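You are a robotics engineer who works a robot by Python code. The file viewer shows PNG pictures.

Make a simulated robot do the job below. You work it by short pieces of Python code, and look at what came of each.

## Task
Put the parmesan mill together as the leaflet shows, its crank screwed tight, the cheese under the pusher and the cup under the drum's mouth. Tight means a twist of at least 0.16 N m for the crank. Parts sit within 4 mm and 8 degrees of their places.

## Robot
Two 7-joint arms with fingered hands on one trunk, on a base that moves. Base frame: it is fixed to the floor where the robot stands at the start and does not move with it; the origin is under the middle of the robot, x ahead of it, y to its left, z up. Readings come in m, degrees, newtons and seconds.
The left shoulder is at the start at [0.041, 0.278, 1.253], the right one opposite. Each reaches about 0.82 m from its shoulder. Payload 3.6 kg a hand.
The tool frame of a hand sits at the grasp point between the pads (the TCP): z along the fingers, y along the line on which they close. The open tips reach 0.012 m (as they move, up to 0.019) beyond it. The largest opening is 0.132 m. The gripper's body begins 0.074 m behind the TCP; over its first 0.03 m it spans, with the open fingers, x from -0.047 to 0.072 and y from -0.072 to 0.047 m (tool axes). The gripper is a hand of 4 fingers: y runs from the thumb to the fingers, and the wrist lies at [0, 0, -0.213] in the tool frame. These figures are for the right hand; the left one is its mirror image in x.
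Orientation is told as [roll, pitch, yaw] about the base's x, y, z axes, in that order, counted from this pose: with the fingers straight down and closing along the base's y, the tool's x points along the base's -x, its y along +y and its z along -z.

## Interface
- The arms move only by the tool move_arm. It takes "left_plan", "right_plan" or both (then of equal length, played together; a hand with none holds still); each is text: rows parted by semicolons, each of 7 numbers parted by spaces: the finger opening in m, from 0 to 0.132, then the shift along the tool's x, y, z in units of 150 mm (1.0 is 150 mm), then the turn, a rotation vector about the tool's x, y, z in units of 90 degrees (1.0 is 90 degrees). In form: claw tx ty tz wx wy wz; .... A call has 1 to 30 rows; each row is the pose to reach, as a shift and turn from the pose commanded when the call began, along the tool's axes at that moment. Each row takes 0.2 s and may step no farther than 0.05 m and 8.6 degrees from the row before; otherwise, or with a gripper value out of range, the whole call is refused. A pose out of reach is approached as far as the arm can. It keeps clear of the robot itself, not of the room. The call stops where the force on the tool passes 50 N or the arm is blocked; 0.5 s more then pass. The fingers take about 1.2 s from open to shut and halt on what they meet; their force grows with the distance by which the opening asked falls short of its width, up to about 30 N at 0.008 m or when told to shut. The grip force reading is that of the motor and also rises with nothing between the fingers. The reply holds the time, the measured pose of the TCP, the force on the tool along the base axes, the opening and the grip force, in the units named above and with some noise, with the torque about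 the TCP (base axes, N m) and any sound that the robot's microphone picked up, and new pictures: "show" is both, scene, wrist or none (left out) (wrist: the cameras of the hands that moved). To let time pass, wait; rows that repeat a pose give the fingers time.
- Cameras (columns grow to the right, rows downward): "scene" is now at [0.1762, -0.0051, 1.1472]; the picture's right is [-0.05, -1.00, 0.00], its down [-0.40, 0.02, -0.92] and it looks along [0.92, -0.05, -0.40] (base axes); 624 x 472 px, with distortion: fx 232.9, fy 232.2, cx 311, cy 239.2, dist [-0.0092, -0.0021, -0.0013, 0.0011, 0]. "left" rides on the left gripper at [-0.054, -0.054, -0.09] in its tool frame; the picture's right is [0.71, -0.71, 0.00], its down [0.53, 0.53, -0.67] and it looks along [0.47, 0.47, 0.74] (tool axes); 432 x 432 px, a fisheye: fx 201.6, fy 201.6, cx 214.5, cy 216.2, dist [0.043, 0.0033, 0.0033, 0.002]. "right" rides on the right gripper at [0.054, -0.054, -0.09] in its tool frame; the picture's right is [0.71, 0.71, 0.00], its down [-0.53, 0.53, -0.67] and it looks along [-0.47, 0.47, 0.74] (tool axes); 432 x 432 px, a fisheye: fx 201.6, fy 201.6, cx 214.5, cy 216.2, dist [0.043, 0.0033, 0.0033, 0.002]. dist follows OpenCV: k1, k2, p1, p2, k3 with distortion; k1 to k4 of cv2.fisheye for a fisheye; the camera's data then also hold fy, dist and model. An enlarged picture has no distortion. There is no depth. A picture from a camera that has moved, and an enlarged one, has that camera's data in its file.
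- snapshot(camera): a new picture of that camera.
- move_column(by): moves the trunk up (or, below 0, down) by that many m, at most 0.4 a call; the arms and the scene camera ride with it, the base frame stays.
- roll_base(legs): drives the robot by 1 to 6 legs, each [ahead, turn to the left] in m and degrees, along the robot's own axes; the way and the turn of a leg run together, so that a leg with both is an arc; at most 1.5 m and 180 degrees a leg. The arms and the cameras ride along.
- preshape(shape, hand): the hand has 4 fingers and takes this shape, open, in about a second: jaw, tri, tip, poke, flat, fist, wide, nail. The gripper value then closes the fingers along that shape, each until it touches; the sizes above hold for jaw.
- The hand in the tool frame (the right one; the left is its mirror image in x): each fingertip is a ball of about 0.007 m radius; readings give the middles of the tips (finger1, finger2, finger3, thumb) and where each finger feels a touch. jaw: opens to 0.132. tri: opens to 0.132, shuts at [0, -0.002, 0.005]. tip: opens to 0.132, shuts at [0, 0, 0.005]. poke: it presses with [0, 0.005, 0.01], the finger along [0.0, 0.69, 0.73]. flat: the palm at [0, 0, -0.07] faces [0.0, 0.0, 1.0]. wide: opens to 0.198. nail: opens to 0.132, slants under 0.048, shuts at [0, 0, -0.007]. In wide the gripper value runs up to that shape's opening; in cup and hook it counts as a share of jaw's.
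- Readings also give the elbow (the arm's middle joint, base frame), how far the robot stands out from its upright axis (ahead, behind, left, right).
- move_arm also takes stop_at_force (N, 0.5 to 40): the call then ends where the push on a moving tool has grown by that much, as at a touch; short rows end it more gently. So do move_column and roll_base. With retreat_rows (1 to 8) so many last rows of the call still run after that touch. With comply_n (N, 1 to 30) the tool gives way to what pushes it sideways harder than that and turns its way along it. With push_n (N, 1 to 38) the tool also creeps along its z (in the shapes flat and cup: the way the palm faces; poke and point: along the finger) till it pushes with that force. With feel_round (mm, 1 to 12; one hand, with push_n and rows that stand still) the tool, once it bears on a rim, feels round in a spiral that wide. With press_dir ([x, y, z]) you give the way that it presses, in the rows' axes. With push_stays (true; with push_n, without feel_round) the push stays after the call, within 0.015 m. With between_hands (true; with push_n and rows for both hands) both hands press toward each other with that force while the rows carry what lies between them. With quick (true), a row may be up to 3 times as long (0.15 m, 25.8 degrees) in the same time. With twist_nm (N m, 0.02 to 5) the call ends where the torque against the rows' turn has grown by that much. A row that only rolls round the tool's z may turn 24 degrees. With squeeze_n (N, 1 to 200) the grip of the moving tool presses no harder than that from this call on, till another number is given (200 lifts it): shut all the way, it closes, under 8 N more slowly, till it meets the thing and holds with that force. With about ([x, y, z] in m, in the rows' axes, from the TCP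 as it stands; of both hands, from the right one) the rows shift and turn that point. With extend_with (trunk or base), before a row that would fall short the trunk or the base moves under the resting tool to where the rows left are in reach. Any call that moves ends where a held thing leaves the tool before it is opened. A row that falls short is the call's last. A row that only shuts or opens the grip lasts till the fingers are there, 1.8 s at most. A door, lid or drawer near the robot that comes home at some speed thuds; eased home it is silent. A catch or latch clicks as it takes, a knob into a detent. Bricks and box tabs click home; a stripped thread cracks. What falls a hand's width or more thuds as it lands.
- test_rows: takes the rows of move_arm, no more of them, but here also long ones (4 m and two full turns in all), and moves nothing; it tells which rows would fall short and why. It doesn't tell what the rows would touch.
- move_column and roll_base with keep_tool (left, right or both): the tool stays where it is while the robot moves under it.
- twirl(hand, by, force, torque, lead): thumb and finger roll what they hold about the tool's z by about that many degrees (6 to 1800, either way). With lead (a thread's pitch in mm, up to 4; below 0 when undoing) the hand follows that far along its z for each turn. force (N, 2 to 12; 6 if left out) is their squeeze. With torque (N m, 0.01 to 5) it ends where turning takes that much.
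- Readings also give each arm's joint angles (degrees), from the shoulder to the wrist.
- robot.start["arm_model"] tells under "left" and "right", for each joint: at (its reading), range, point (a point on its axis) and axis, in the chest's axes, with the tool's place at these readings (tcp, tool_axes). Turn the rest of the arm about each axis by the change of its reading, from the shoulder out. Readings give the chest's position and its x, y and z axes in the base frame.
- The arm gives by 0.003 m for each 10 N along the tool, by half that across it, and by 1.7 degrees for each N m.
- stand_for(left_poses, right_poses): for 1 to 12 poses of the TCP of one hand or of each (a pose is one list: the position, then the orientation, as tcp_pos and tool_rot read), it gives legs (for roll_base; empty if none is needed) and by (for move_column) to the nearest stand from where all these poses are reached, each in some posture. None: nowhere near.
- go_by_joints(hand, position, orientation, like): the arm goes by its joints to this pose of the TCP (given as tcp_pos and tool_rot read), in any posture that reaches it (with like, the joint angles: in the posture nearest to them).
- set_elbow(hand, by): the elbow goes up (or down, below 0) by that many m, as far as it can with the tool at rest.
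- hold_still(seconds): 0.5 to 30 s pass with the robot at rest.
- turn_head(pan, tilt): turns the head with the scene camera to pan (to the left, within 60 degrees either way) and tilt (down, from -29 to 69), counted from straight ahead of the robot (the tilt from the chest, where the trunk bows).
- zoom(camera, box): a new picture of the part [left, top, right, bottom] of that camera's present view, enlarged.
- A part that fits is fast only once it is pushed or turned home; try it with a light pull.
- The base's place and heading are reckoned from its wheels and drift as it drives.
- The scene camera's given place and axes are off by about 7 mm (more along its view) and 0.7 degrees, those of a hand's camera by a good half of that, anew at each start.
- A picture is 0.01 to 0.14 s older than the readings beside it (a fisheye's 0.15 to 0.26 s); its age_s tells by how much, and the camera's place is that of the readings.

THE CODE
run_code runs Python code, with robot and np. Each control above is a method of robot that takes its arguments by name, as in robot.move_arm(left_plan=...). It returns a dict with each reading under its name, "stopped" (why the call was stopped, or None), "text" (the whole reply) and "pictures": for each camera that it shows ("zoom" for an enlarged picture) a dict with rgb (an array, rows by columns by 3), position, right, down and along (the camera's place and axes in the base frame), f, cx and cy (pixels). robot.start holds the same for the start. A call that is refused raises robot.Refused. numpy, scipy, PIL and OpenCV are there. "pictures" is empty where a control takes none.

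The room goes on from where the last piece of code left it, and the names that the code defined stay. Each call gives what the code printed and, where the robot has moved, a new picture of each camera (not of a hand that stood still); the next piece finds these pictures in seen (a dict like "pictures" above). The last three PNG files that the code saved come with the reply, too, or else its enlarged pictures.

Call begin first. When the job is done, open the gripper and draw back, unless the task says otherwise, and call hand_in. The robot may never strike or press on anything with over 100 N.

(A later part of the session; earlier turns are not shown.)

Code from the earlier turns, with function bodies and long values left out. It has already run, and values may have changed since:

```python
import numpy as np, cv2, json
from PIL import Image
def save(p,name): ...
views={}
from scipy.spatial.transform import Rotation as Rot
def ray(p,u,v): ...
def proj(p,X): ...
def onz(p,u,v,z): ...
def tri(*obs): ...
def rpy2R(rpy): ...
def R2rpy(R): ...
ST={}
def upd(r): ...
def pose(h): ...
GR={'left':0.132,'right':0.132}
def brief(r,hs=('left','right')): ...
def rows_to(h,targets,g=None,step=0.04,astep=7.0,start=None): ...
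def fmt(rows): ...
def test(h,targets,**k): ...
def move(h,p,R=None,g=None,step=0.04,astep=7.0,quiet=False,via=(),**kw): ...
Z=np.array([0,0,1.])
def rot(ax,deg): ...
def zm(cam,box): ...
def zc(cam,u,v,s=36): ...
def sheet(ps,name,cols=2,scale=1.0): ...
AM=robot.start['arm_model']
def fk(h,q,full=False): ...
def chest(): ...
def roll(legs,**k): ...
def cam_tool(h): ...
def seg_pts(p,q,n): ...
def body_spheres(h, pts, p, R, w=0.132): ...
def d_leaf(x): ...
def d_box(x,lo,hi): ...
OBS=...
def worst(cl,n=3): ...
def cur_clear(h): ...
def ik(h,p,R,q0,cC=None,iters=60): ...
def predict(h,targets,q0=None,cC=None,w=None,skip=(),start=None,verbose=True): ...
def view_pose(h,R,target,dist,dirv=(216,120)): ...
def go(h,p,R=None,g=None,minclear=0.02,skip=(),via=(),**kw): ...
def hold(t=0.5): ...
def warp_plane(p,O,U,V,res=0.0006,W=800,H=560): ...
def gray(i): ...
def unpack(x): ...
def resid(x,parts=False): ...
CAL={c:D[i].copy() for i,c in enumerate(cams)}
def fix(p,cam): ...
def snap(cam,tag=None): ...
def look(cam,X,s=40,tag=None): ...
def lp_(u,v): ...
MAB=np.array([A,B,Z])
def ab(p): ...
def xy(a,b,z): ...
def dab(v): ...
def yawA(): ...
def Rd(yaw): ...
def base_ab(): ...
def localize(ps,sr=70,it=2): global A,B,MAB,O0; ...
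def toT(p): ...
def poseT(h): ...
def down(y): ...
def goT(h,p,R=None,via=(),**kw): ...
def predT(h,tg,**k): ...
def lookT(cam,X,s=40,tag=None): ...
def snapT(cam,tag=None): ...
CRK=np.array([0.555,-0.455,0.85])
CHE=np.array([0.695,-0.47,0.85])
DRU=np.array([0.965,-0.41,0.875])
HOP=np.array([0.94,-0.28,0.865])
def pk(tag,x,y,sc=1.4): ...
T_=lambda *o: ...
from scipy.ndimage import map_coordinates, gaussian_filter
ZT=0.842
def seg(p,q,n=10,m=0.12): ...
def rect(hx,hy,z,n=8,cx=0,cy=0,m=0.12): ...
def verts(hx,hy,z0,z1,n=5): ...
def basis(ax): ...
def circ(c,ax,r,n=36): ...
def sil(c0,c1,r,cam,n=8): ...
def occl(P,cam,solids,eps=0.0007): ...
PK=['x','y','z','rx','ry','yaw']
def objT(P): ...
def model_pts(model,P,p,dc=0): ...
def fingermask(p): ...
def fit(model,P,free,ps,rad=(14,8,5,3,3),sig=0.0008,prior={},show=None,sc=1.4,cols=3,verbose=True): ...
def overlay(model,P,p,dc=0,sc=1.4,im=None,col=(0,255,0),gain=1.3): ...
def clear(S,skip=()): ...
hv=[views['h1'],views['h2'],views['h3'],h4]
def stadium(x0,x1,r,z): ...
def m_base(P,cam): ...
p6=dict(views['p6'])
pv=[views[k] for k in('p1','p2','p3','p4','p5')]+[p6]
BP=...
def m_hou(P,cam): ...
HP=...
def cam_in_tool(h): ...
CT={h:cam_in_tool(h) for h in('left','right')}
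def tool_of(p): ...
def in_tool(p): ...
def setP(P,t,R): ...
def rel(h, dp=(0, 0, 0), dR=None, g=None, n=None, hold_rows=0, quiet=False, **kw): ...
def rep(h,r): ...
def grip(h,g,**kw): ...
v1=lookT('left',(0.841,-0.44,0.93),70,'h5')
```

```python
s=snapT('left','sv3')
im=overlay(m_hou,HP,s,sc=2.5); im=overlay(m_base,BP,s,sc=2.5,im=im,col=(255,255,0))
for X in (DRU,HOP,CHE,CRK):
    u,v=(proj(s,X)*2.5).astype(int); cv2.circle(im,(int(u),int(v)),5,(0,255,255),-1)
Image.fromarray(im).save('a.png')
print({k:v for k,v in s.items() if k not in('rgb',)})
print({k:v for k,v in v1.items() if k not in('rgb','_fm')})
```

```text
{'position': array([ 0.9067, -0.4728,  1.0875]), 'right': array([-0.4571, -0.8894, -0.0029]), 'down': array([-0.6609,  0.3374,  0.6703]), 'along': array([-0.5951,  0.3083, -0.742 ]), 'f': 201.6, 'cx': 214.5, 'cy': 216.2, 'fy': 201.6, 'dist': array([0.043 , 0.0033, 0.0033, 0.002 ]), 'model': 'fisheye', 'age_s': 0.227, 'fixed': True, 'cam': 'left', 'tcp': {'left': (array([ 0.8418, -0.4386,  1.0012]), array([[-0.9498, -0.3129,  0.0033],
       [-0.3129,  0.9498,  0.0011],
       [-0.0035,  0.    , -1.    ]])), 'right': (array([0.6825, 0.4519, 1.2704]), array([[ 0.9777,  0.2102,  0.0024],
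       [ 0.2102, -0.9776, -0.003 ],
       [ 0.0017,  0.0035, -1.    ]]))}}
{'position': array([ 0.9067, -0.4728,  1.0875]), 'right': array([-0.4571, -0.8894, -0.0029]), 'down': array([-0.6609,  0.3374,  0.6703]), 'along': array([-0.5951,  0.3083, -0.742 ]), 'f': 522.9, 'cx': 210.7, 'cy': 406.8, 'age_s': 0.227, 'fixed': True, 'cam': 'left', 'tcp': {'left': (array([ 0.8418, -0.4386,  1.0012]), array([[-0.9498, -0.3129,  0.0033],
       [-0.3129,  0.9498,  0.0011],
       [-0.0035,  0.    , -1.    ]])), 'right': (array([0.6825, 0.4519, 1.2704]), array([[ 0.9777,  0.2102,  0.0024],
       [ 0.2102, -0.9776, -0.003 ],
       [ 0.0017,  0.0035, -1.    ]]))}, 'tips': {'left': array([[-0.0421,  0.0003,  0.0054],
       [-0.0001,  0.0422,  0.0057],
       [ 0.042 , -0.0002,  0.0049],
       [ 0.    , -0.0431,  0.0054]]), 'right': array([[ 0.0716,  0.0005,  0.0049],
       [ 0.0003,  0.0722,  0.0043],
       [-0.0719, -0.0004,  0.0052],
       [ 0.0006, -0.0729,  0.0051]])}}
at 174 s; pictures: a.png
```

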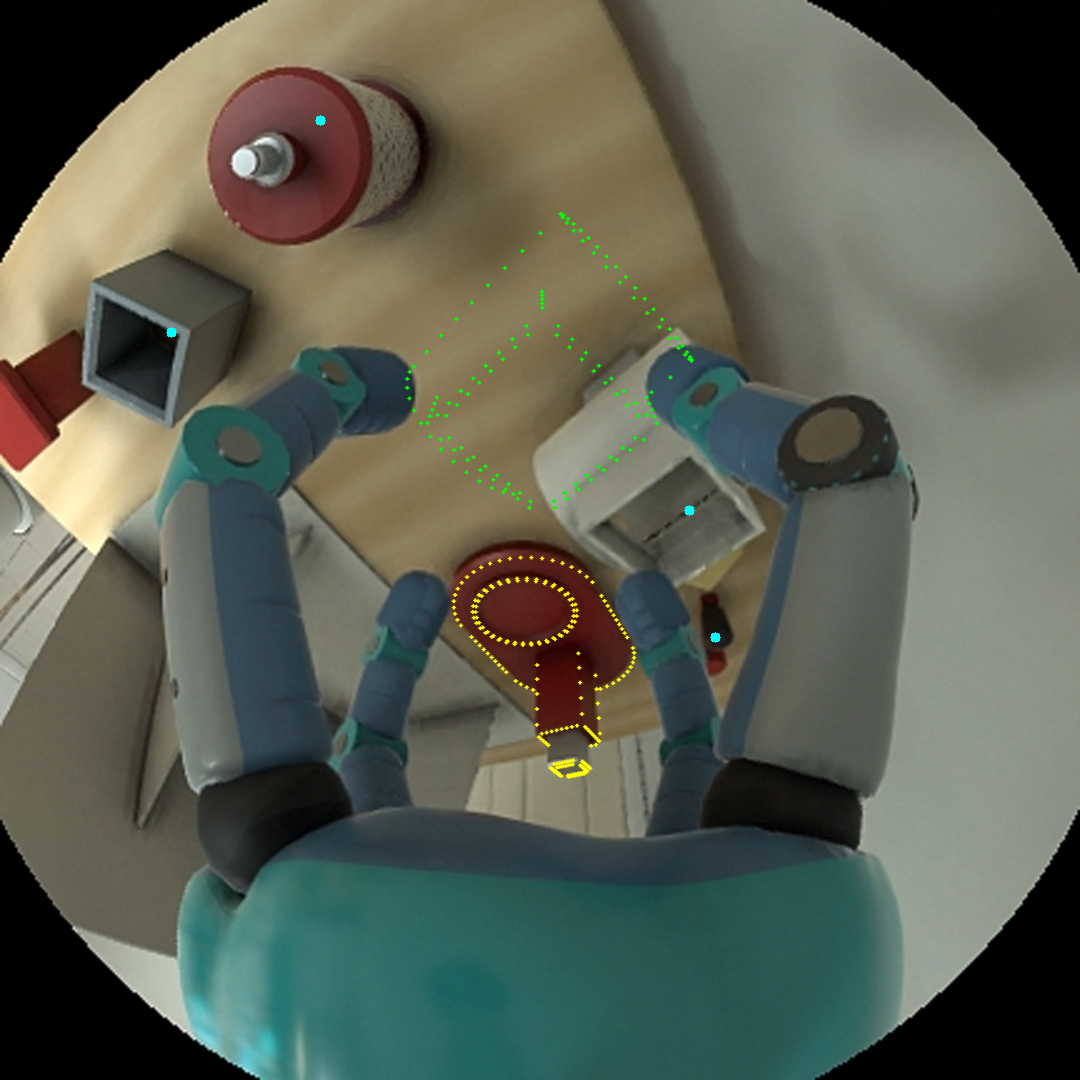

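```python
X=[onz(v1,(u+.5)/2-.5,(v+.5)/2-.5,ZT+0.1132) for u,v in [(511,797),(755,620)]]
print(X,np.linalg.norm(X[0]-X[1]))
d=(X[0]-X[1])/np.linalg.norm(X[0]-X[1]); cen=(X[0]+X[1])/2+0.025*np.cross(Z,d)
print(cen,np.degrees(np.arctan2(d[1],d[0])))
HP.update(x=cen[0],y=cen[1],yaw=np.degrees(np.arctan2(d[1],d[0])))
v1=lookT('left',(cen[0],cen[1],0.92),60,'h5')
goT('left',(0.80,-0.40,1.06),down(400)); hold()
v2=lookT('left',(cen[0],cen[1],0.92),55,'h6')
HP=fit(m_hou,HP,['x','y','yaw'],[v1,v2],show='a.png',sc=1.5,cols=2)
```

```text
[array([ 0.7973, -0.433 ,  0.9552]), array([ 0.8125, -0.4786,  0.9552])] 0.04805790763249588
[ 0.7811 -0.4637  0.9552] 108.42732427207385
left at [ 0.8003 -0.401   1.061 ] err 0.0014 rot err 0.2 F [-0.6, -0.9, 0.6] w 0.0717 q [  80.  115. -122.  102.  -76.   49.  120.] [(0.073, 'wall', 'wrist'), (0.144, 'leaf', 'knuckle')]  
x=0.7816(0.0006) y=-0.4648(0.0006) yaw=109.34(0.14)
 n [107, 126] view shifts mm [[0.2, -0.6, 0.7], [-0.2, 0.6, 1.0]]
at 175 s; pictures: scene, left, a.png
```

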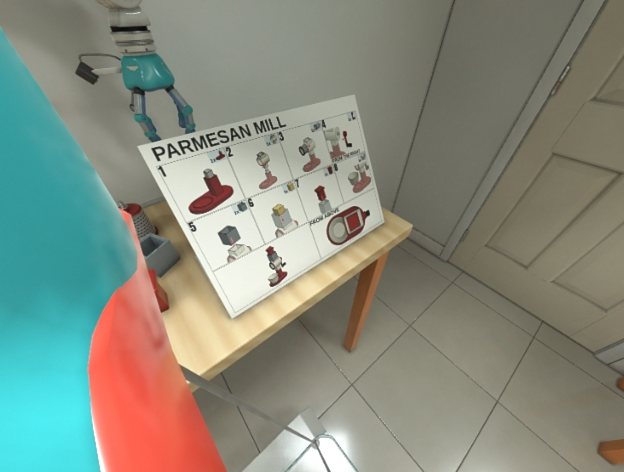

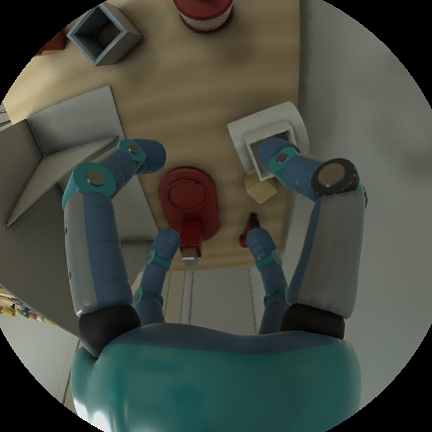

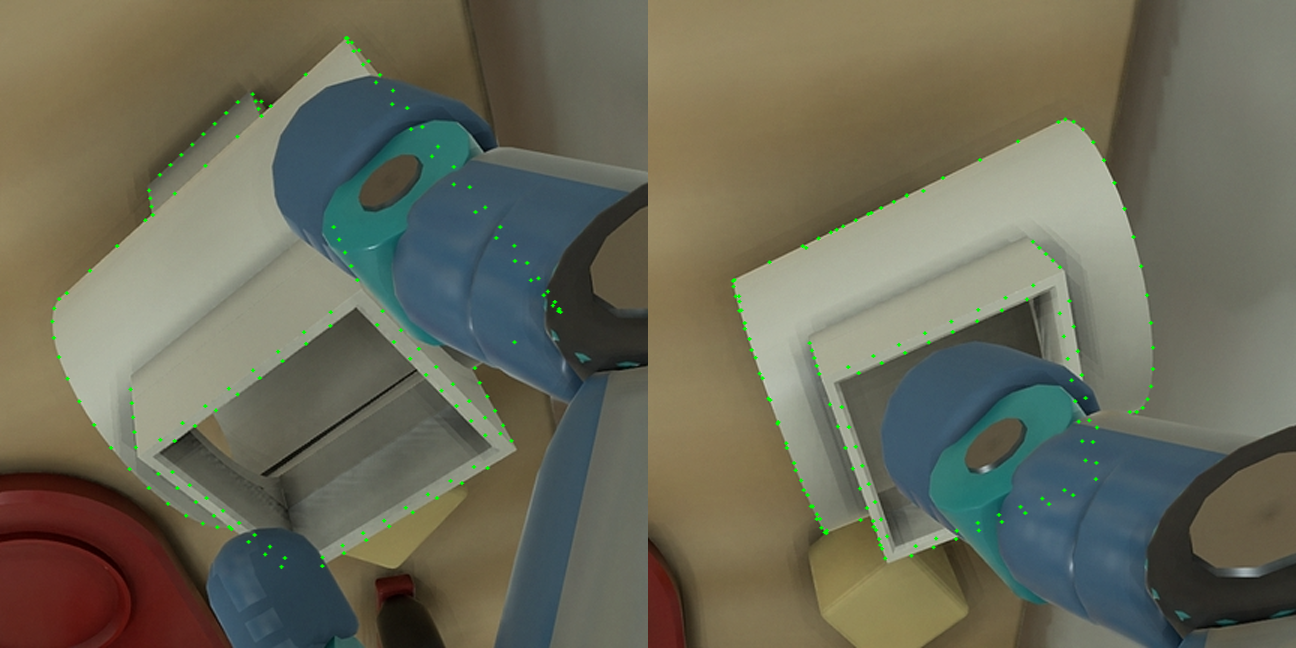

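```python
WALL=-0.538
def clear(S,skip=()):
    out={}
    for n,c,r_ in S:
        x=ab(c)
        ds={'wall':x[1]-WALL,'leaf':d_leaf(x),'back':x[0]+0.46}
        for k,(lo,hi) in OBS.items(): ds[k]=d_box(x,lo,hi)
        for k,d in ds.items():
            if (k,n) in skip: continue
            if k not in out or d-r_<out[k][0]: out[k]=(round(float(d-r_),3),n)
    return out
def spin(h,deg,**kw):
    # roll about the tool's z; positive = the tool's own +z
    n=int(np.ceil(abs(deg)/kw.pop('per',15))); rows=[[GR[h],0,0,0,0,0,deg*i/n/90] for i in range(1,n+1)]
    r=upd(robot.move_arm(**{h+'_plan':fmt(rows)},**kw)); rep(h,r); print('  q',r[h+'_joint angles']); return r
goT('left',(0.79,-0.385,1.06),down(400))
spin('left',201)
goT('left',(HP['x'],HP['y']+0.003,1.0),down(199.3),minclear=0.012); hold()
v1=lookT('left',(HP['x'],HP['y'],0.93),70,'h7')
P1=fit(m_hou,HP,['x','y','z','yaw'],[v1],sig=1e-5,show='a.png',sc=2,cols=1)
print('tool by camera',tool_of(v1)[0],R2rpy(tool_of(v1)[1]),'reading',poseT('left')[0])
```

```text
left at [ 0.79   -0.3849  1.0602] err 0.0002 rot err 0.3 F [0.0, -0.3, 0.3] w 0.0717 q [  80.  114. -121.  104.  -77.   49.  124.] [(0.096, 'wall', 'fore'), (0.127, 'leaf', 'knuckle')]  
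left at [ 0.7878 -0.3844  1.0597] rpy [  -0.1   -0.1 -161. ] F [0.1 0.2 1.1] T [ 0.    0.01 -0.01] w 0.0717 gf 0.0  
  q [68.6, 113.4, -110.1, 104.5, -76.7, 48.2, -76.5]
left at [ 0.7821 -0.4621  0.9986] err 0.0015 rot err 0.2 F [0.9, -0.2, -0.8] w 0.0717 q [  65.   99. -121.   79.  -53.   40. -102.] [(0.019, 'wall', 'fore'), (0.145, 'table', 'finger')]  
x=0.7797(0.0001) y=-0.4640(0.0001) z=0.8422(0.0002) yaw=109.33(0.12)
 n [158] view shifts mm [[0.0, -0.0, -0.0]]
tool by camera [ 0.7806 -0.4604  1.001 ] [  -0.1596   -0.0803 -160.7995] reading [ 0.7812 -0.4624  0.9993]
at 181 s; pictures: scene, left, a.png
```

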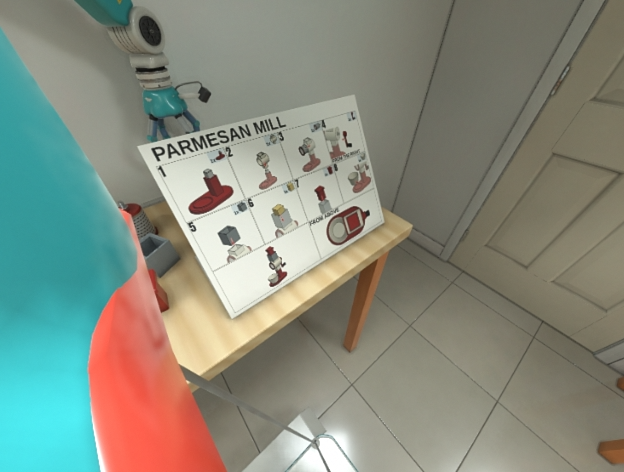

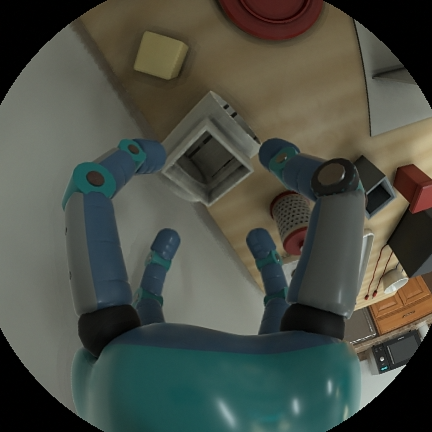

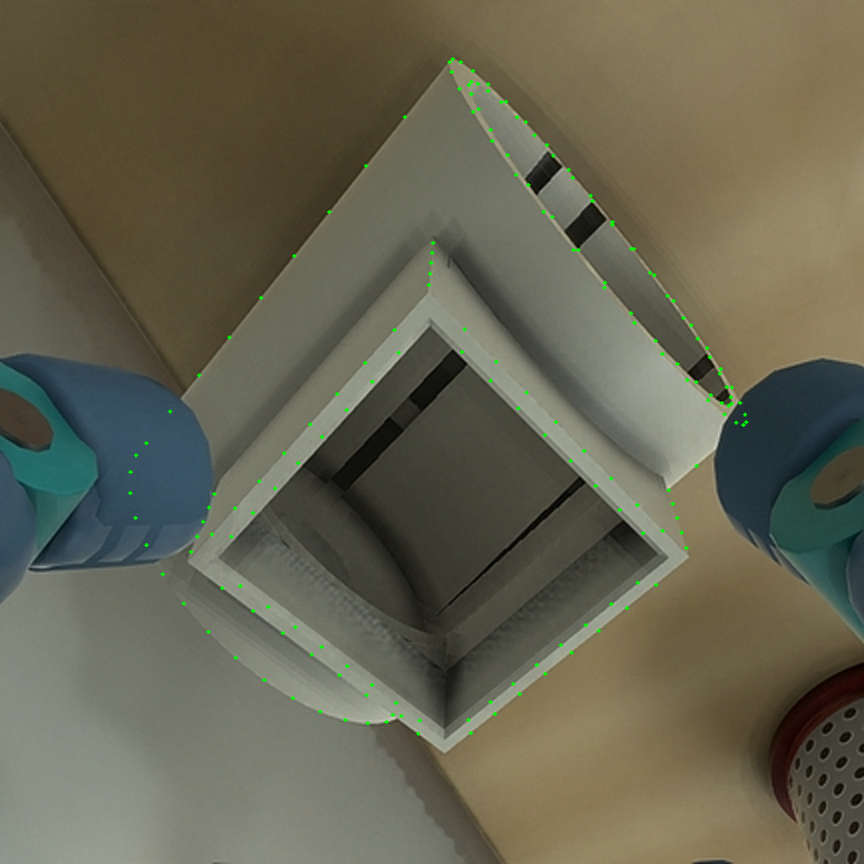

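```python
rel('left',(-0.0009,-0.0030,-0.025),g=0.066,stop_at_force=5); 
rel('left',(0,0,-0.021),stop_at_force=3); hold()
v1=lookT('left',(HP['x'],HP['y'],0.93),75,'h8')
P1=fit(m_hou,P1,['x','y','z','yaw'],[v1],sig=1e-5,show='a.png',sc=2,cols=1)
print('tool by camera',tool_of(v1)[0],R2rpy(tool_of(v1)[1]),'reading',poseT('left')[0],cur_clear('left'))
```

```text
left at [ 0.7813 -0.466   0.9746] rpy [  -0.1    0.  -160.9] F [ 0.2 -0.5 -1. ] T [ 0.01 -0.   -0.01] w 0.0647 gf 0.0  
left at [ 0.7812 -0.4662  0.9532] rpy [  -0.1    0.  -160.8] F [-0.2 -0.2 -0.3] T [-0.   -0.01 -0.01] w 0.0647 gf 0.0  
x=0.7798(0.0001) y=-0.4659(0.0001) z=0.8416(0.0001) yaw=109.38(0.13)
 n [118] view shifts mm [[0.0, 0.0, 0.0]]
tool by camera [ 0.7809 -0.4662  0.9538] [  -0.088    -0.1098 -160.7073] reading [ 0.7812 -0.4659  0.9532] [(0.016, 'wall', 'fore'), (0.099, 'table', 'finger'), (0.188, 'gus2', 'finger')]
at 184 s; pictures: scene, left, a.png
```

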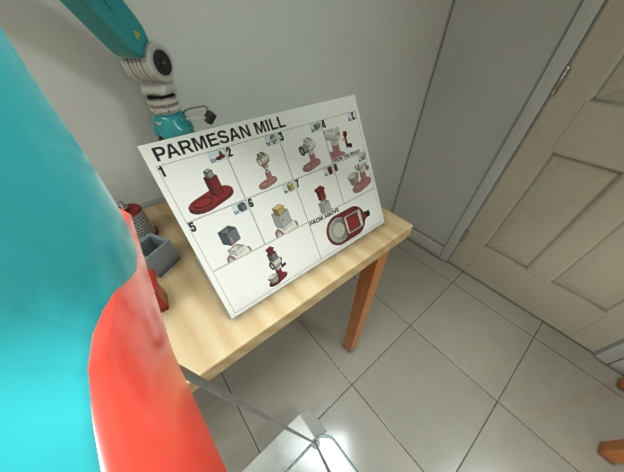

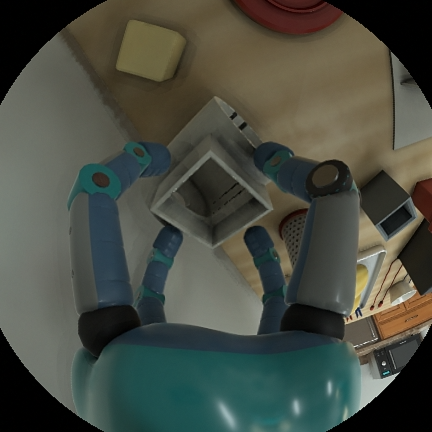

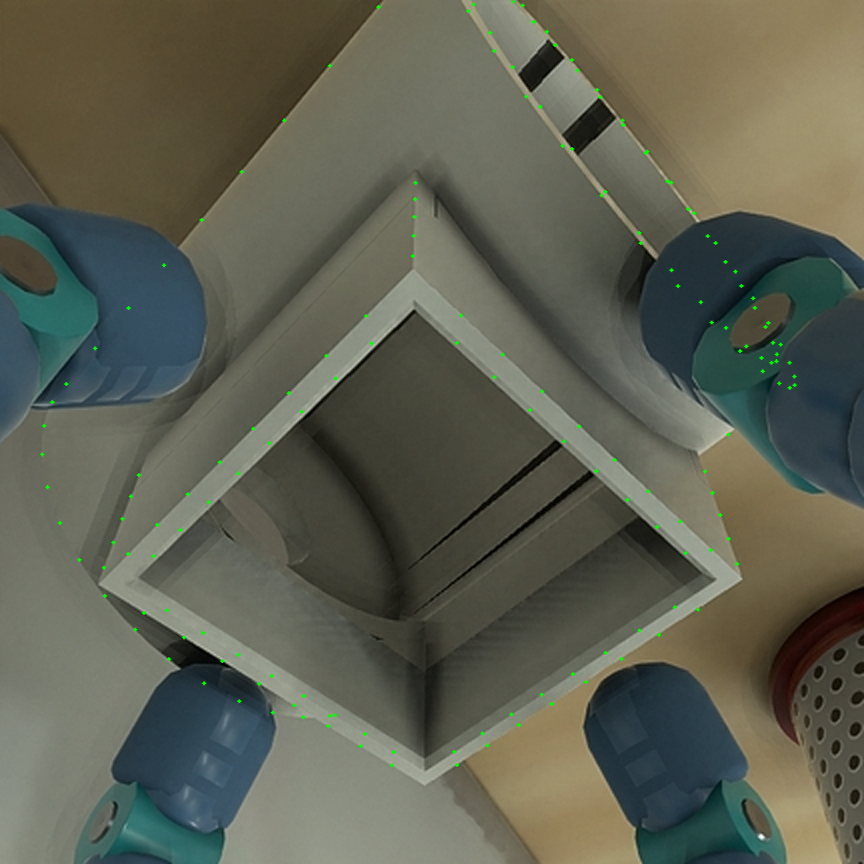

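```python
rel('left',(-0.0009,0,0))
r=grip('left',0.035,squeeze_n=25); print(r['text'])
r=rel('left',(0,0.005,0.03),n=4,hold_rows=3)
def inhand(h,model,P,s=75,free=PK,show='a.png',**k):
    v=lookT(h,poseT(h)[0]+poseT(h)[1]@k.pop('off',np.array([0,0,0.02])),s); vt=in_tool(v)
    return fit(model,P,free,[vt],sig=1e-5,show=show,sc=2,cols=1,**k),v
def to_tool(P,p):
    t,R=tool_of(p); to,Ro=objT(P); return setP(P,R.T@(to-t),R.T@Ro)
HI0=to_tool(P1,v1); print({k:round(HI0[k],4) for k in PK})
HI,vh=inhand('left',m_hou,HI0)
```

```text
left at [ 0.7809 -0.4658  0.9523] rpy [  -0.1    0.  -160.8] F [ 0.3  0.3 -1. ] T [ 0.01 -0.02  0.  ] w 0.0647 gf 0.1  
left at [ 0.7811 -0.4657  0.9519] rpy [  -0.1    0.  -160.8] F [ 0.7 -0.1  0.3] T [-0.   -0.02  0.  ] w 0.0483 gf 10.8  {'left_mean force': [-0.21, 0.26, 0.67], 'left_touch': [[-0.0257, 0.0, 0.0052], [0.0, 0.0245, 0.004], [0.0249, 0.0005, 0.0054], [-0.0005, -0.0262, 0.0057]], 'right_mean force': [-0.11, -0.23, -0.01]}
time_s: 186.0
left_tcp_pos: [0.8683, -0.0482, 0.9519]
left_tool_rot: [-0.1, 0.0, -133.9]
left_contact_force: [0.7, 0.2, 0.3]
left_mean force: [-0.21, 0.26, 0.67]
left_wrist_torque: [0.01, -0.02, 0.0]
left_gripper_width: 0.0483
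left_gripper_force: 10.8
left_shape: jaw
left_fingertips: [[-0.0301, 0.0001, 0.0048], [-0.0002, 0.0278, 0.0038], [0.0283, -0.0004, 0.0051], [-0.0005, -0.0313, 0.0057]]
left_touch: [[-0.0257, 0.0, 0.0052], [0.0, 0.0245, 0.004], [0.0249, 0.0005, 0.0054], [-0.0005, -0.0262, 0.0057]]
left_joint angles: [55.6, 92.0, -118.5, 72.3, -44.5, 35.3, -107.4]
left_elbow: [0.9336, 0.1244, 1.3893]
right_tcp_pos: [0.3656, 0.7256, 1.2703]
right_tool_rot: [0.2, 0.2, -141.0]
right_contact_force: [0.1, 0.4, -0.2]
right_mean force: [-0.11, -0.23, -0.01]
right_wrist_torque: [0.01, 0.04, -0.02]
right_gripper_width: 0.1321
right_gripper_force: 0.2
right_shape: jaw
right_fingertips: [[0.0716, 0.0005, 0.0049], [0.0003, 0.0722, 0.0043], [-0.0719, -0.0004, 0.0052], [0.0006, -0.0729, 0.0051]]
right_joint angles: [96.0, 71.5, -72.1, 129.1, -68.8, 88.2, 157.7]
right_elbow: [0.3094, 1.0078, 1.4829]
left joints allow a turn about the tool's z of: [70.0, -290.0]
trunk travel left (down, up): [-0.638, 0.037]
robot x, y, heading: [0.7599, 0.6932, -151.5]
stands out: [0.409, 0.261, 0.765, 0.56]
chest position: [0.7575, 0.6909, 1.3615]
chest axes: [[-0.8784, -0.4779, -0.001], [0.4779, -0.8784, 0.0], [-0.0009, -0.0005, 1.0]]
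head pan, tilt: [50.0, 45.0]
stops so far: 1
left at [ 0.7811 -0.4594  0.9824] rpy [  -0.1    0.  -160.8] F [ 0.   0.1 -0.8] T [ 0.02  0.04 -0.02] w 0.0485 gf 24.8  {'left_mean force': [-0.01, -0.16, -0.98], 'left_touch': [[-0.0246, 0.0004, 0.0041], [-0.0006, 0.0236, 0.0028], [0.0256, 0.0003, 0.0047], [0.0, -0.0258, 0.0049]], 'right_mean force': [-0.15, -0.24, 0.08]}
{'x': -0.0007, 'y': -0.0005, 'z': 0.1122, 'rx': 179.8903, 'ry': -0.0881, 'yaw': -90.0824}
x=0.0020(0.0004) y=-0.0009(0.0002) z=0.1118(0.0002) rx=178.26(0.21) ry=-0.22(0.13) yaw=-89.87(0.19)
 n [102] view shifts mm [[-0.0, 0.0, 0.0]]
at 188 s; pictures: scene, left, a.png
```

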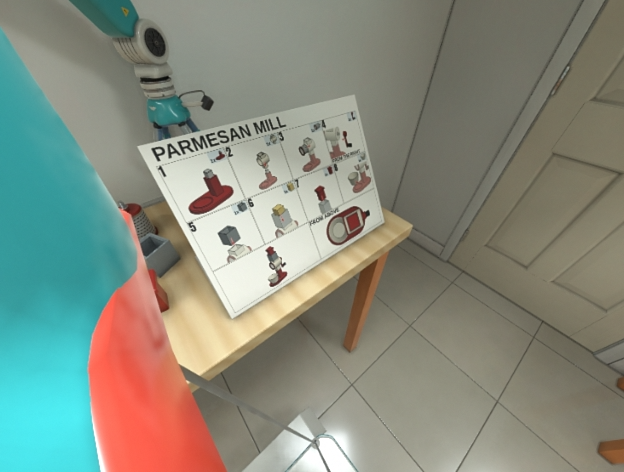

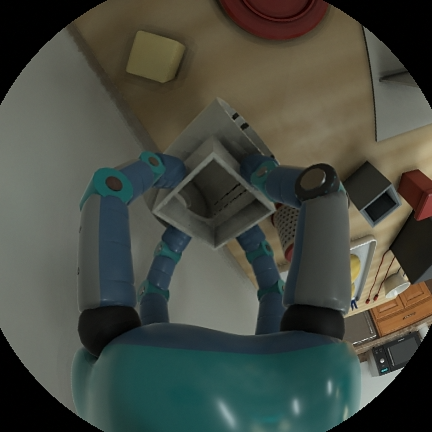

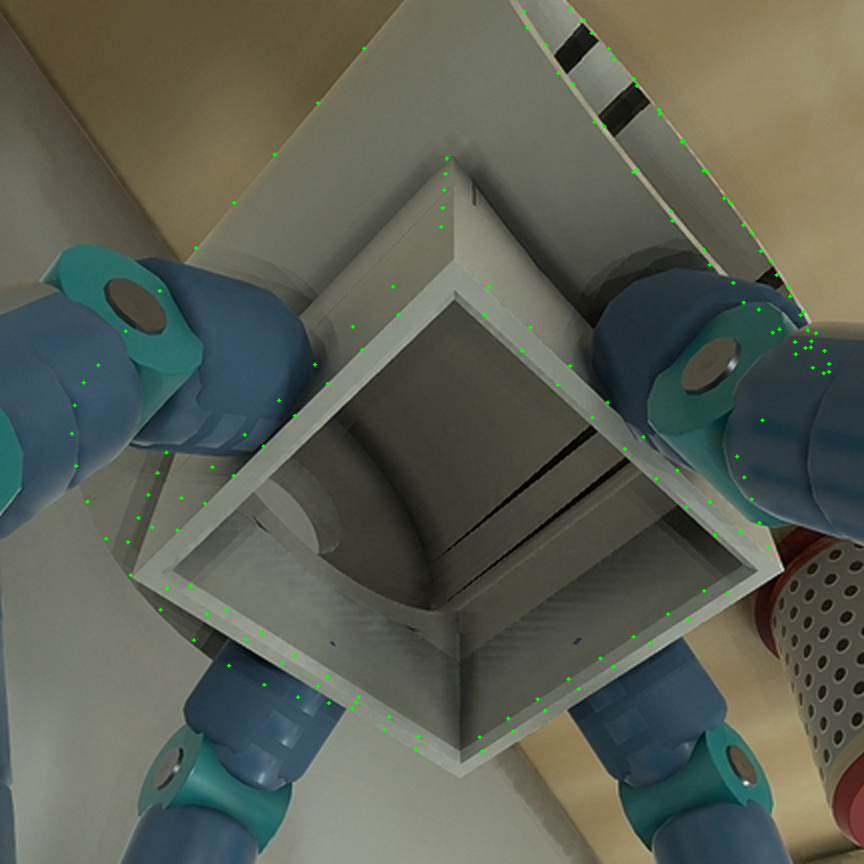

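```python
def coarse(model,P,ps,keys=('x','y','z'),span=0.004,n=9,blur=1.5):
    G=[]
    for p in ps:
        im=gaussian_filter(np.sqrt(np.asarray(p['rgb']).astype(float)),(blur,blur,0)); gy,gx=np.gradient(im,axis=(0,1))
        X,Tn,S,cam,t,R=model_pts(model,P,p); vis=~occl(X,cam,S); Xw=X[vis]@R.T+t; uv=proj(p,Xw); tn=proj(p,Xw+1e-4*Tn[vis]@R.T)-uv; tn/=np.linalg.norm(tn,axis=1,keepdims=True)+1e-12
        fm=fingermask(p) if p.get('mask',True) else np.zeros(im.shape[:2],np.uint8)
        G.append((p,gx,gy,Xw,np.c_[-tn[:,1],tn[:,0]],fm))
    ax=[np.linspace(-span,span,n) if k in keys else [0] for k in 'xyz']; best=(-1,None)
    for dx in ax[0]:
        for dy in ax[1]:
            for dz in ax[2]:
                sc=0
                for p,gx,gy,Xw,nr,fm in G:
                    uv=np.round(proj(p,Xw+[dx,dy,dz])).astype(int); H,W=fm.shape
                    k=(uv[:,0]>=0)&(uv[:,0]<W)&(uv[:,1]>=0)&(uv[:,1]<H); u,v=uv[k].T
                    g=np.linalg.norm(gx[v,u]*nr[k,:1]+gy[v,u]*nr[k,1:],axis=1)*(fm[v,u]==0); sc+=np.sqrt(np.minimum(g,0.5)).sum()
                if sc>best[0]: best=(sc,(dx,dy,dz))
    P=dict(P)
    for k,d in zip('xyz',best[1]): P[k]+=float(d)
    return P
def fit2(model,P,free,ps,span=0.004,n=17,**k):
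    P=coarse(model,P,ps,keys=[q for q in 'xyz' if q in free],span=span,n=n); k.setdefault('rad',(6,4,3,2,2))
    return fit(model,P,free,ps,**k)
def inhand(h,model,P,s=85,free=PK,show='a.png',off=(0,0,0.02),**k):
    v=lookT(h,poseT(h)[0]+poseT(h)[1]@np.array(off),s); vt=in_tool(v)
    return fit2(model,P,free,[vt],sig=1e-5,show=show,sc=2,cols=1,**k),v
HI,vh=inhand('left',m_hou,HI0)
```

```text
x=-0.0005(0.0004) y=-0.0009(0.0002) z=0.1108(0.0002) rx=180.34(0.21) ry=-0.34(0.11) yaw=-89.95(0.15)
 n [127] view shifts mm [[0.0, -0.0, 0.0]]
at 188 s; pictures: a.png
```

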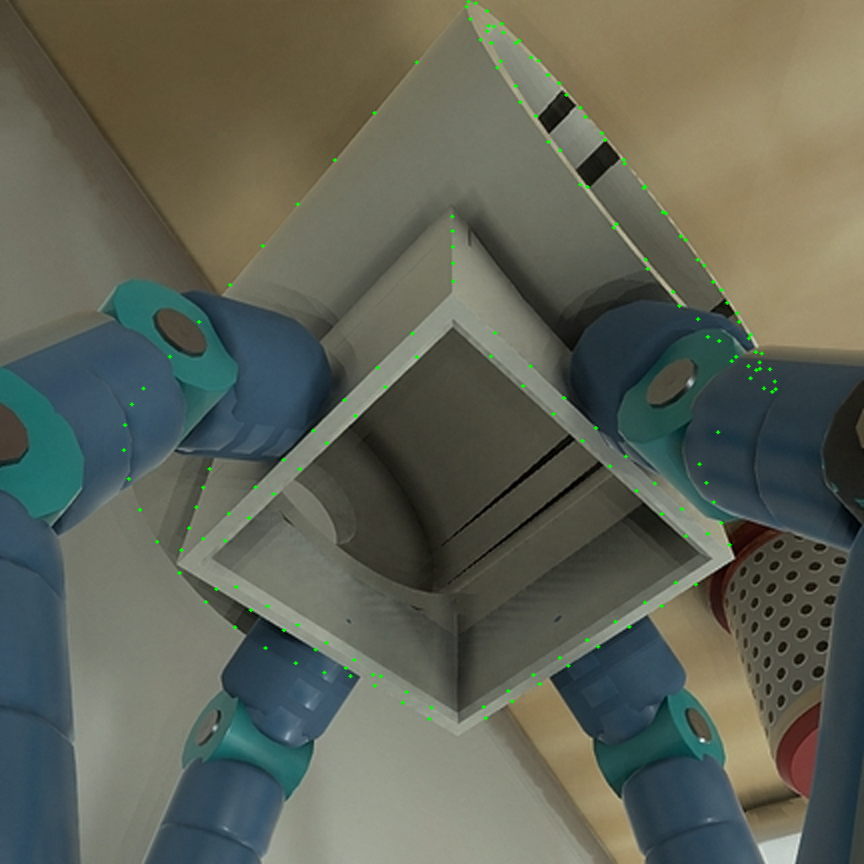

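```python
goT('left',(0.775,-0.44,1.04),down(199.3),minclear=0.01,step=0.02)
goT('left',(0.74,-0.36,1.11),down(199.3),step=0.02)
spin('left',-235,per=12)
def place_pose(Pin,t,R):
    ti,Ri=objT(Pin); Rt=R@Ri.T; return np.asarray(t)-Rt@ti,Rt
def Rz(d): return rot(Z,d)
pt,Rt=place_pose(HI,(BP['x'],BP['y'],0.985),Rz(BP['yaw'])); print(pt,R2rpy(Rt))
predT('left',[(pt,Rt),(pt-[0,0,0.06],Rt)])
test('left',[(xy(*pt),MAB.T@Rt),(xy(*(pt-[0,0,0.06])),MAB.T@Rt)])
```

```text
left at [ 0.7753 -0.4407  1.0404] err 0.0009 rot err 0.5 F [-0.3, 0.4, -0.9] w 0.0486 q [  70.  106. -117.   88.  -64.   46.  -91.] [(0.041, 'wall', 'fore'), (0.17, 'leaf', 'cam')]  {'left_touch': [[-0.0253, -0.0002, 0.0038], [-0.0001, 0.0236, 0.0033], [0.0249, -0.0001, 0.0043], [0.0002, -0.0268, 0.0045]]}
left at [ 0.7404 -0.3587  1.1105] err 0.0014 rot err 0.2 F [-0.2, -0.1, -1.3] w 0.0486 q [  78.  112. -107.  106.  -78.   60.  -70.] [(0.104, 'leaf', 'knuckle'), (0.122, 'wall', 'fore')]  {'left_touch': [[-0.025, -0.0005, 0.0031], [0.0001, 0.0239, 0.0032], [0.0245, -0.0003, 0.0036], [-0.0003, -0.0256, 0.0049]]}
left at [ 0.7403 -0.359   1.1102] rpy [-0.1  0.1 73.8] F [-0.4 -1.4 -0.6] T [ 0.   -0.01 -0.02] w 0.0483 gf 25.2  {'left_touch': [[-0.0249, -0.0001, 0.0043], [-0.0001, 0.0237, 0.0035], [0.0256, 0.0002, 0.0037], [0.0, -0.0255, 0.0043]]}
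  q [64.6, 111.9, -93.1, 105.6, -76.7, 59.9, 165.2]
[ 0.5927 -0.3376  1.0958] [-0.3416  0.3354 89.6252]
left pred err 0.0259 q [  93.   72. -141.   74.  -46.   44.  170.] elbow [ 0.799 -0.279  1.442] [(0.046, 'leaf', 'cam'), (0.127, 'wall', 'wrist'), (0.137, 'gus', 'finger')]
every row is in reach
left fingertips at the last pose, as now bent (base frame): [[0.63, 0.006, 1.032], [0.618, -0.032, 1.033], [0.655, -0.045, 1.032], [0.668, -0.007, 1.032]]
at 196 s; pictures: scene, left
```

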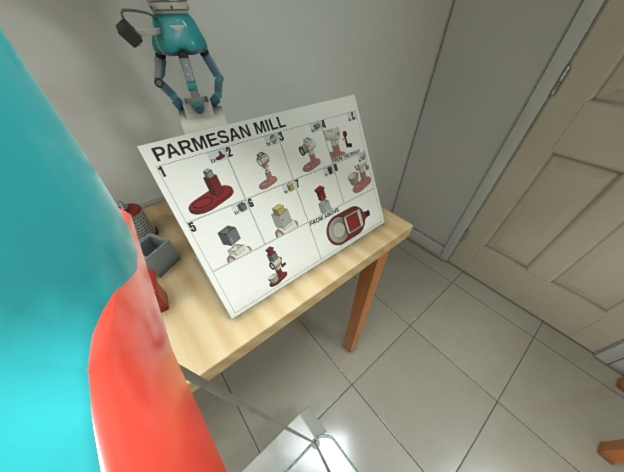

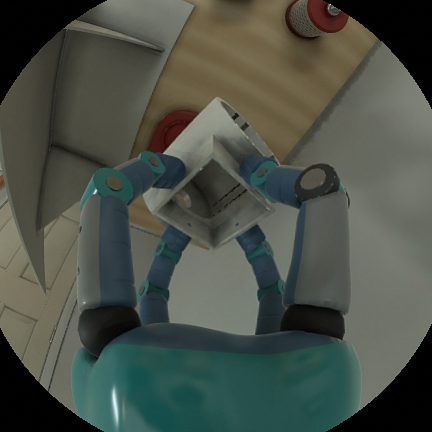

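```python
r=upd(robot.set_elbow(hand='left',by=0.07)); print(ST['left_joint angles'],ab(ST['left_elbow']))
R1=Rz(-12)@Rt
goT('left',pt+[0.0,-0.02,0.01],R1,step=0.025); hold()
b1=lookT('left',(0.66,-0.33,0.86),70,'b1')
goT('left',pt,Rt,step=0.025); hold()
b2=lookT('left',(0.66,-0.33,0.86),70,'b2')
sheet([overlay(m_base,BP,b1,sc=2),overlay(m_base,BP,b2,sc=2)],'a.png',2)
```

```text
[-34.7, 131.7, -12.8, 101.3, -45.4, 40.0, 149.4] [ 0.9293 -0.286   1.5327]
left at [ 0.5918 -0.3571  1.1054] err 0.0012 rot err 0.2 F [-0.4, -0.4, -1.5] w 0.0485 q [  35.   75.  -28.   74. -101.   93.  167.] [(0.099, 'leaf', 'knuckle'), (0.126, 'wall', 'fore')]  {'left_touch': [[-0.0251, -0.0001, 0.0043], [-0.0004, 0.0244, 0.0027], [0.0248, 0.0003, 0.0042], [0.0003, -0.0257, 0.0048]]}
left at [ 0.5933 -0.337   1.0961] err 0.0008 rot err 0.2 F [-0.7, -0.1, -2.4] w 0.0485 q [  27.   54.    4.   77. -131.  112.  173.] [(0.065, 'leaf', 'elbow'), (0.146, 'wall', 'fore')]  {'left_touch': [[-0.0256, -0.0003, 0.0042], [-0.0003, 0.0243, 0.003], [0.0254, 0.0002, 0.004], [-0.0001, -0.0261, 0.0047]]}
at 205 s; pictures: scene, left, a.png
```

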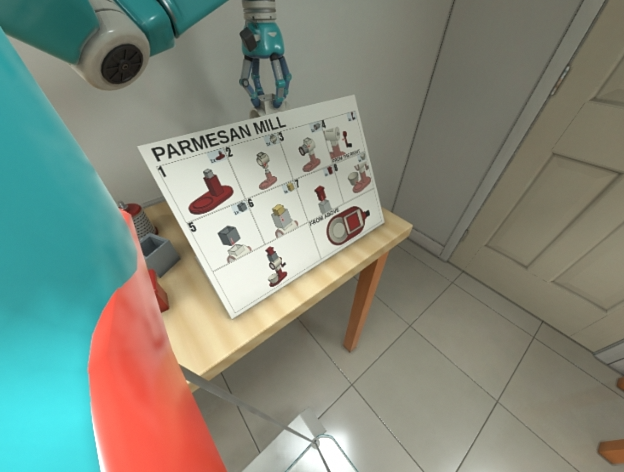

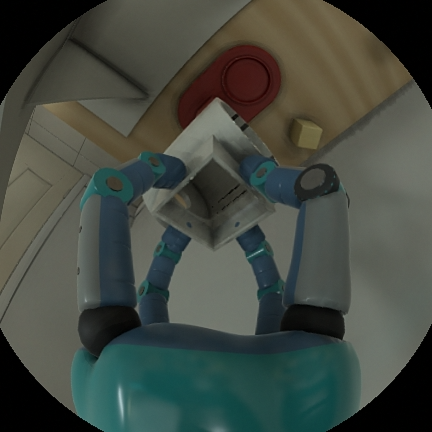

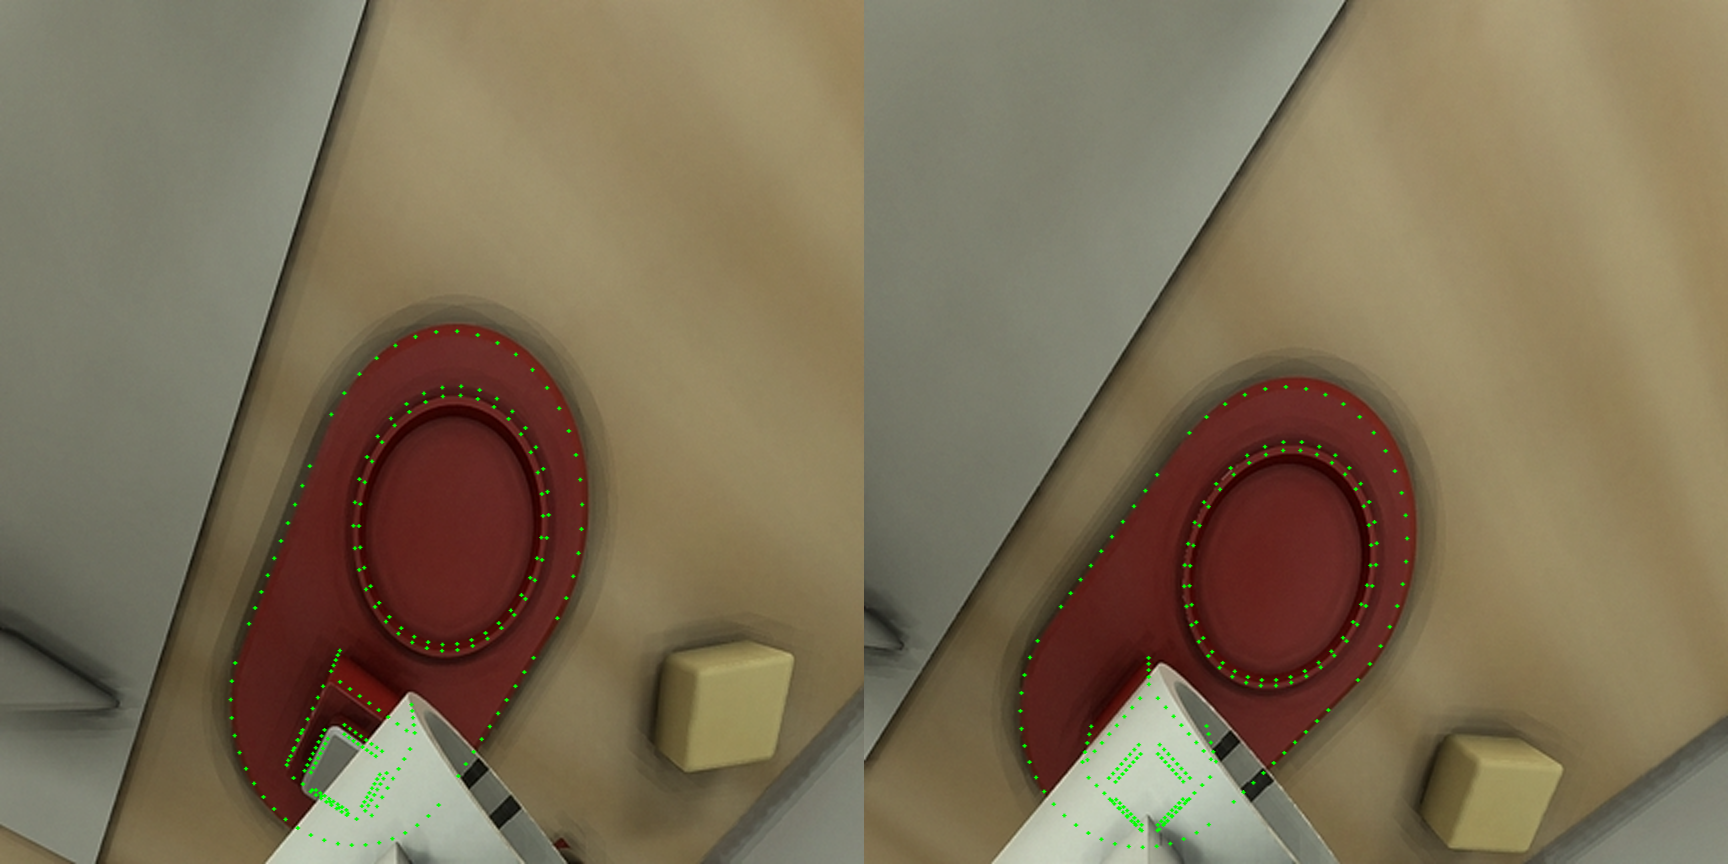

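```python
def family(h,pT,RT,cC=None,n=150,seed=0,w=0.05,top=12,verbose=True):
    c,C=cC if cC is not None else chest(); p=xy(*pT); R=MAB.T@RT; rg=np.array(AM[h]['range']); rs=np.random.RandomState(seed); out=[]
    for _ in range(n):
        q,e=ik(h,p,R,rg[:,0]+(rg[:,1]-rg[:,0])*rs.uniform(0.1,0.9,7),(c,C),iters=40)
        if e>1e-3: continue
        _,_,pts,_=fk(h,q,True); pts=pts@C.T+c
        out.append((float(np.minimum(q-rg[:,0],rg[:,1]-q).min()),q,ab(pts[3]),worst(clear(body_spheres(h,pts,p,R,w)),2)))
    out.sort(key=lambda o:-o[0]); keep=[]
    for o in out:
        if all(np.abs(o[1]-k[1]).max()>12 for k in keep): keep.append(o)
    if verbose:
        for o in keep[:top]: print('margin %.0f'%o[0],np.round(o[1]),'elbow',o[2].round(3),o[3])
    return keep
print('now',ab(ST['left_elbow']))
F=family('left',pt-[0,0,0.04],Rt)
```

```text
now [ 0.8581 -0.283   1.2206]
margin 53 [ 68.  82. -94.  76. 105. -62.   2.] elbow [ 0.85  -0.316  1.397] [(0.057, 'leaf', 'cam'), (0.147, 'wall', 'wrist')]
margin 48 [ 59.  82. -81.  76. 100. -67.   3.] elbow [ 0.858 -0.321  1.379] [(0.057, 'leaf', 'cam'), (0.147, 'wall', 'wrist')]
margin 44 [ 51.  81. -68.  76.  95. -71.   3.] elbow [ 0.866 -0.324  1.36 ] [(0.057, 'leaf', 'cam'), (0.144, 'wall', 'elbow')]
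margin 39 [  77.   82. -108.   76.  111.  -58.   -0.] elbow [ 0.84  -0.309  1.414] [(0.057, 'leaf', 'cam'), (0.147, 'wall', 'wrist')]
margin 37 [ 40.  78. -50.  75.  87. -78.   3.] elbow [ 0.874 -0.325  1.33 ] [(0.057, 'leaf', 'cam'), (0.143, 'wall', 'elbow')]
margin 34 [ 80.  13. 113.  76.  99.  81. 102.] elbow [ 0.681 -0.065  1.315] [(0.057, 'leaf', 'cam'), (0.147, 'wall', 'wrist')]
margin 32 [ 78.  12. 110.  76. -79. -83. -78.] elbow [ 0.682 -0.064  1.308] [(0.057, 'leaf', 'cam'), (0.147, 'wall', 'wrist')]
margin 30 [ 34.  73. -35.  75.  79. -85.   2.] elbow [ 0.878 -0.321  1.302] [(0.057, 'leaf', 'cam'), (0.147, 'wall', 'wrist')]
margin 24 [ 71.  10.  99.  76. 111.  91. 105.] elbow [ 0.693 -0.065  1.271] [(0.057, 'leaf', 'cam'), (0.147, 'wall', 'wrist')]
margin 22 [ 87.  17. 125.  76.  88.  72. 102.] elbow [ 0.676 -0.074  1.356] [(0.057, 'leaf', 'cam'), (0.147, 'wall', 'wrist')]
margin 19 [ 27.  63. -15.  75.  65. -96.  -1.] elbow [ 0.879 -0.305  1.253] [(0.057, 'leaf', 'cam'), (0.147, 'wall', 'wrist')]
margin 18 [  89.   78. -129.   76.  123.  -51.   -5.] elbow [ 0.821 -0.293  1.44 ] [(0.057, 'leaf', 'cam'), (0.147, 'wall', 'wrist')]
at 205 s; pictures: none, as the robot has not moved
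```

```python
goT('left',(0.60,-0.34,1.19),down(70),step=0.025)
print(ab(ST['left_elbow']))
goT('left',(0.60,-0.10,1.30),down(70),via=[((0.60,-0.32,1.27),down(70))],step=0.03)
print(ab(ST['left_elbow']), poseT('right')[0])
F=family('left',(0.60,-0.10,1.30),down(70),top=6)
```

```text
left at [ 0.6016 -0.3393  1.1896] err 0.0018 rot err 0.4 F [-0.7, -0.6, -1.5] w 0.0485 q [  33.   67.   -3.   80. -114.  115.  160.] [(0.119, 'leaf', 'finger'), (0.143, 'wall', 'wrist')]  {'left_touch': [[-0.0246, 0.0, 0.0043], [0.0002, 0.0243, 0.0032], [0.0246, -0.0002, 0.0039], [-0.0004, -0.0258, 0.0041]]}
[ 0.8663 -0.3148  1.2917]
left at [ 0.5944 -0.2215  1.2839] err 0.1227 rot err 0.5 F [0.4, 0.9, -1.5] w 0.0485 q [ 137.   80. -146.   94.  -54.   72.  173.] [(0.167, 'leaf', 'finger'), (0.207, 'wall', 'elbow')]  {'left_touch': [[-0.0248, -0.0002, 0.0045], [-0.0006, 0.0251, 0.0034], [0.0249, -0.0004, 0.0044], [0.0, -0.0244, 0.0042]], 'left hand out of reach, approached as far as the arm can': 'row 7 (row 7: joint 3, 7 at its end (1 is at the shoulder); short by 0.011 m and 0.0 degrees)'}
[ 0.8706 -0.2624  1.5718] [0.6824 0.4513 1.2703]
margin 35 [ 121.   78. -112.  105.  118.  -80.   18.] elbow [ 0.84  -0.258  1.547] [(0.198, 'leaf', 'finger'), (0.21, 'wall', 'elbow')]
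margin 25 [103.  80. -88. 105. 112. -90.  23.] elbow [ 0.829 -0.276  1.504] [(0.192, 'wall', 'elbow'), (0.198, 'leaf', 'finger')]
margin 20 [ 94.  79. -76. 105. 109. -95.  25.] elbow [ 0.823 -0.282  1.481] [(0.186, 'wall', 'elbow'), (0.198, 'leaf', 'finger')]
margin 17 [  93.   79.  -74.  105.  -71.   95. -155.] elbow [ 0.822 -0.282  1.477] [(0.186, 'wall', 'elbow'), (0.198, 'leaf', 'finger')]
margin 14 [ 108.   80.  -94.  105.  -67.   87. -158.] elbow [ 0.832 -0.273  1.514] [(0.195, 'wall', 'elbow'), (0.198, 'leaf', 'finger')]
margin 13 [  82.   76.  -59.  105.  -76.  102. -153.] elbow [ 0.812 -0.285  1.446] [(0.183, 'wall', 'elbow'), (0.198, 'leaf', 'finger')]
at 211 s; pictures: scene, left
```

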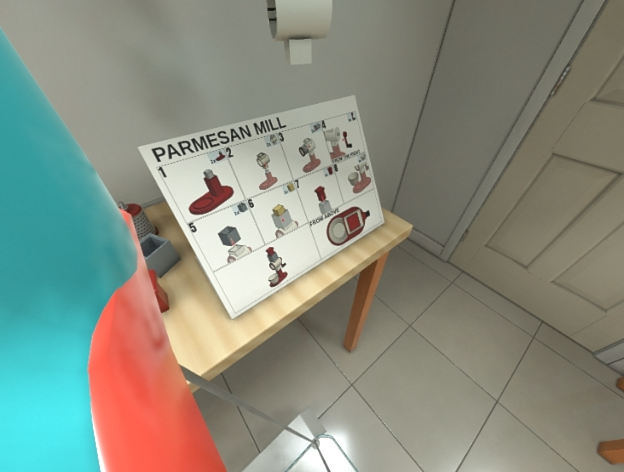

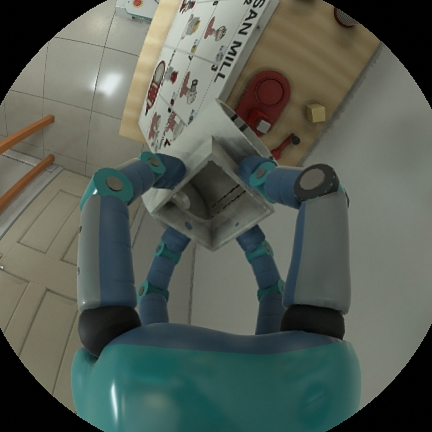

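```python
def sim_joint(h,q1,load=(0.08,0.06),q0=None):
    q0=np.array(ST[h+'_joint angles'] if q0 is None else q0); c,C=chest(); best={}; path=[]
    for t in np.linspace(0,1,21):
        q=q0+(np.array(q1)-q0)*t; p,R,pts,_=fk(h,q,True); p=c+C@p; R=C@R
        S=body_spheres(h,pts@C.T+c,p,R,ST[h+'_gripper_width'])
        if load: S.append(('load',p+R@[0,0,load[0]],load[1]))
        for k,v in clear(S).items():
            if k not in best or v[0]<best[k][0]: best[k]=v
        path.append(ab(p))
    print(np.array(path)[::2].round(2).tolist(),worst(best))
q1,e=ik('left',xy(0.60,-0.12,1.30),MAB.T@down(85),[121,78,-112,105,118,-80,18]); print(q1,e)
sim_joint('left',q1)
def goJ(h,pT,RT,like):
    r=upd(robot.go_by_joints(hand=h,position=[float(x) for x in xy(*pT)],orientation=[float(x) for x in R2rpy(MAB.T@RT)],like=[float(x) for x in like])); rep(h,r); print('  q',r[h+'_joint angles'],cur_clear(h)); return r
```

```text
[ 122.0369   80.1157 -114.4172  103.7005  118.3332  -80.6894   30.2191] 1.918294282428681e-06
[[0.6, -0.22, 1.29], [0.55, -0.14, 1.3], [0.5, -0.08, 1.35], [0.46, -0.06, 1.4], [0.42, -0.07, 1.44], [0.4, -0.1, 1.45], [0.39, -0.13, 1.44], [0.41, -0.16, 1.4], [0.45, -0.16, 1.35], [0.52, -0.15, 1.31], [0.6, -0.12, 1.3]] [(0.041, 'leaf', 'load'), (0.204, 'wall', 'elbow'), (0.216, 'gus', 'load')]
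at 211 s; pictures: none, as the robot has not moved
```

```python
r=goJ('left',(0.60,-0.12,1.30),down(85),q1); hold()
HI,vh=inhand('left',m_hou,HI)
```

```text
Traceback (most recent call last):
  File "code52", line 2, in <module>
    r=goJ('left',(0.60,-0.12,1.30),down(85),q1); hold()
  File "code51", line 15, in goJ
    r=upd(robot.go_by_joints(hand=h,position=[float(x) for x in xy(*pT)],orientation=[float(x) for x in R2rpy(MAB.T@RT)],like=[float(x) for x in like])); rep(h,r); print('  q',r[h+'_joint angles'],cur_clear(h)); return r
          ~~~~~~~~~~~~~~~~~~^^^^^^^^^^^^^^^^^^^^^^^^^^^^^^^^^^^^^^^^^^^^^^^^^^^^^^^^^^^^^^^^^^^^^^^^^^^^^^^^^^^^^^^^^^^^^^^^^^^^^^^^^^^^^^^^^^^^^^^^^^^
Refused: it found no way there; nothing moved
at 211 s; pictures: scene
```

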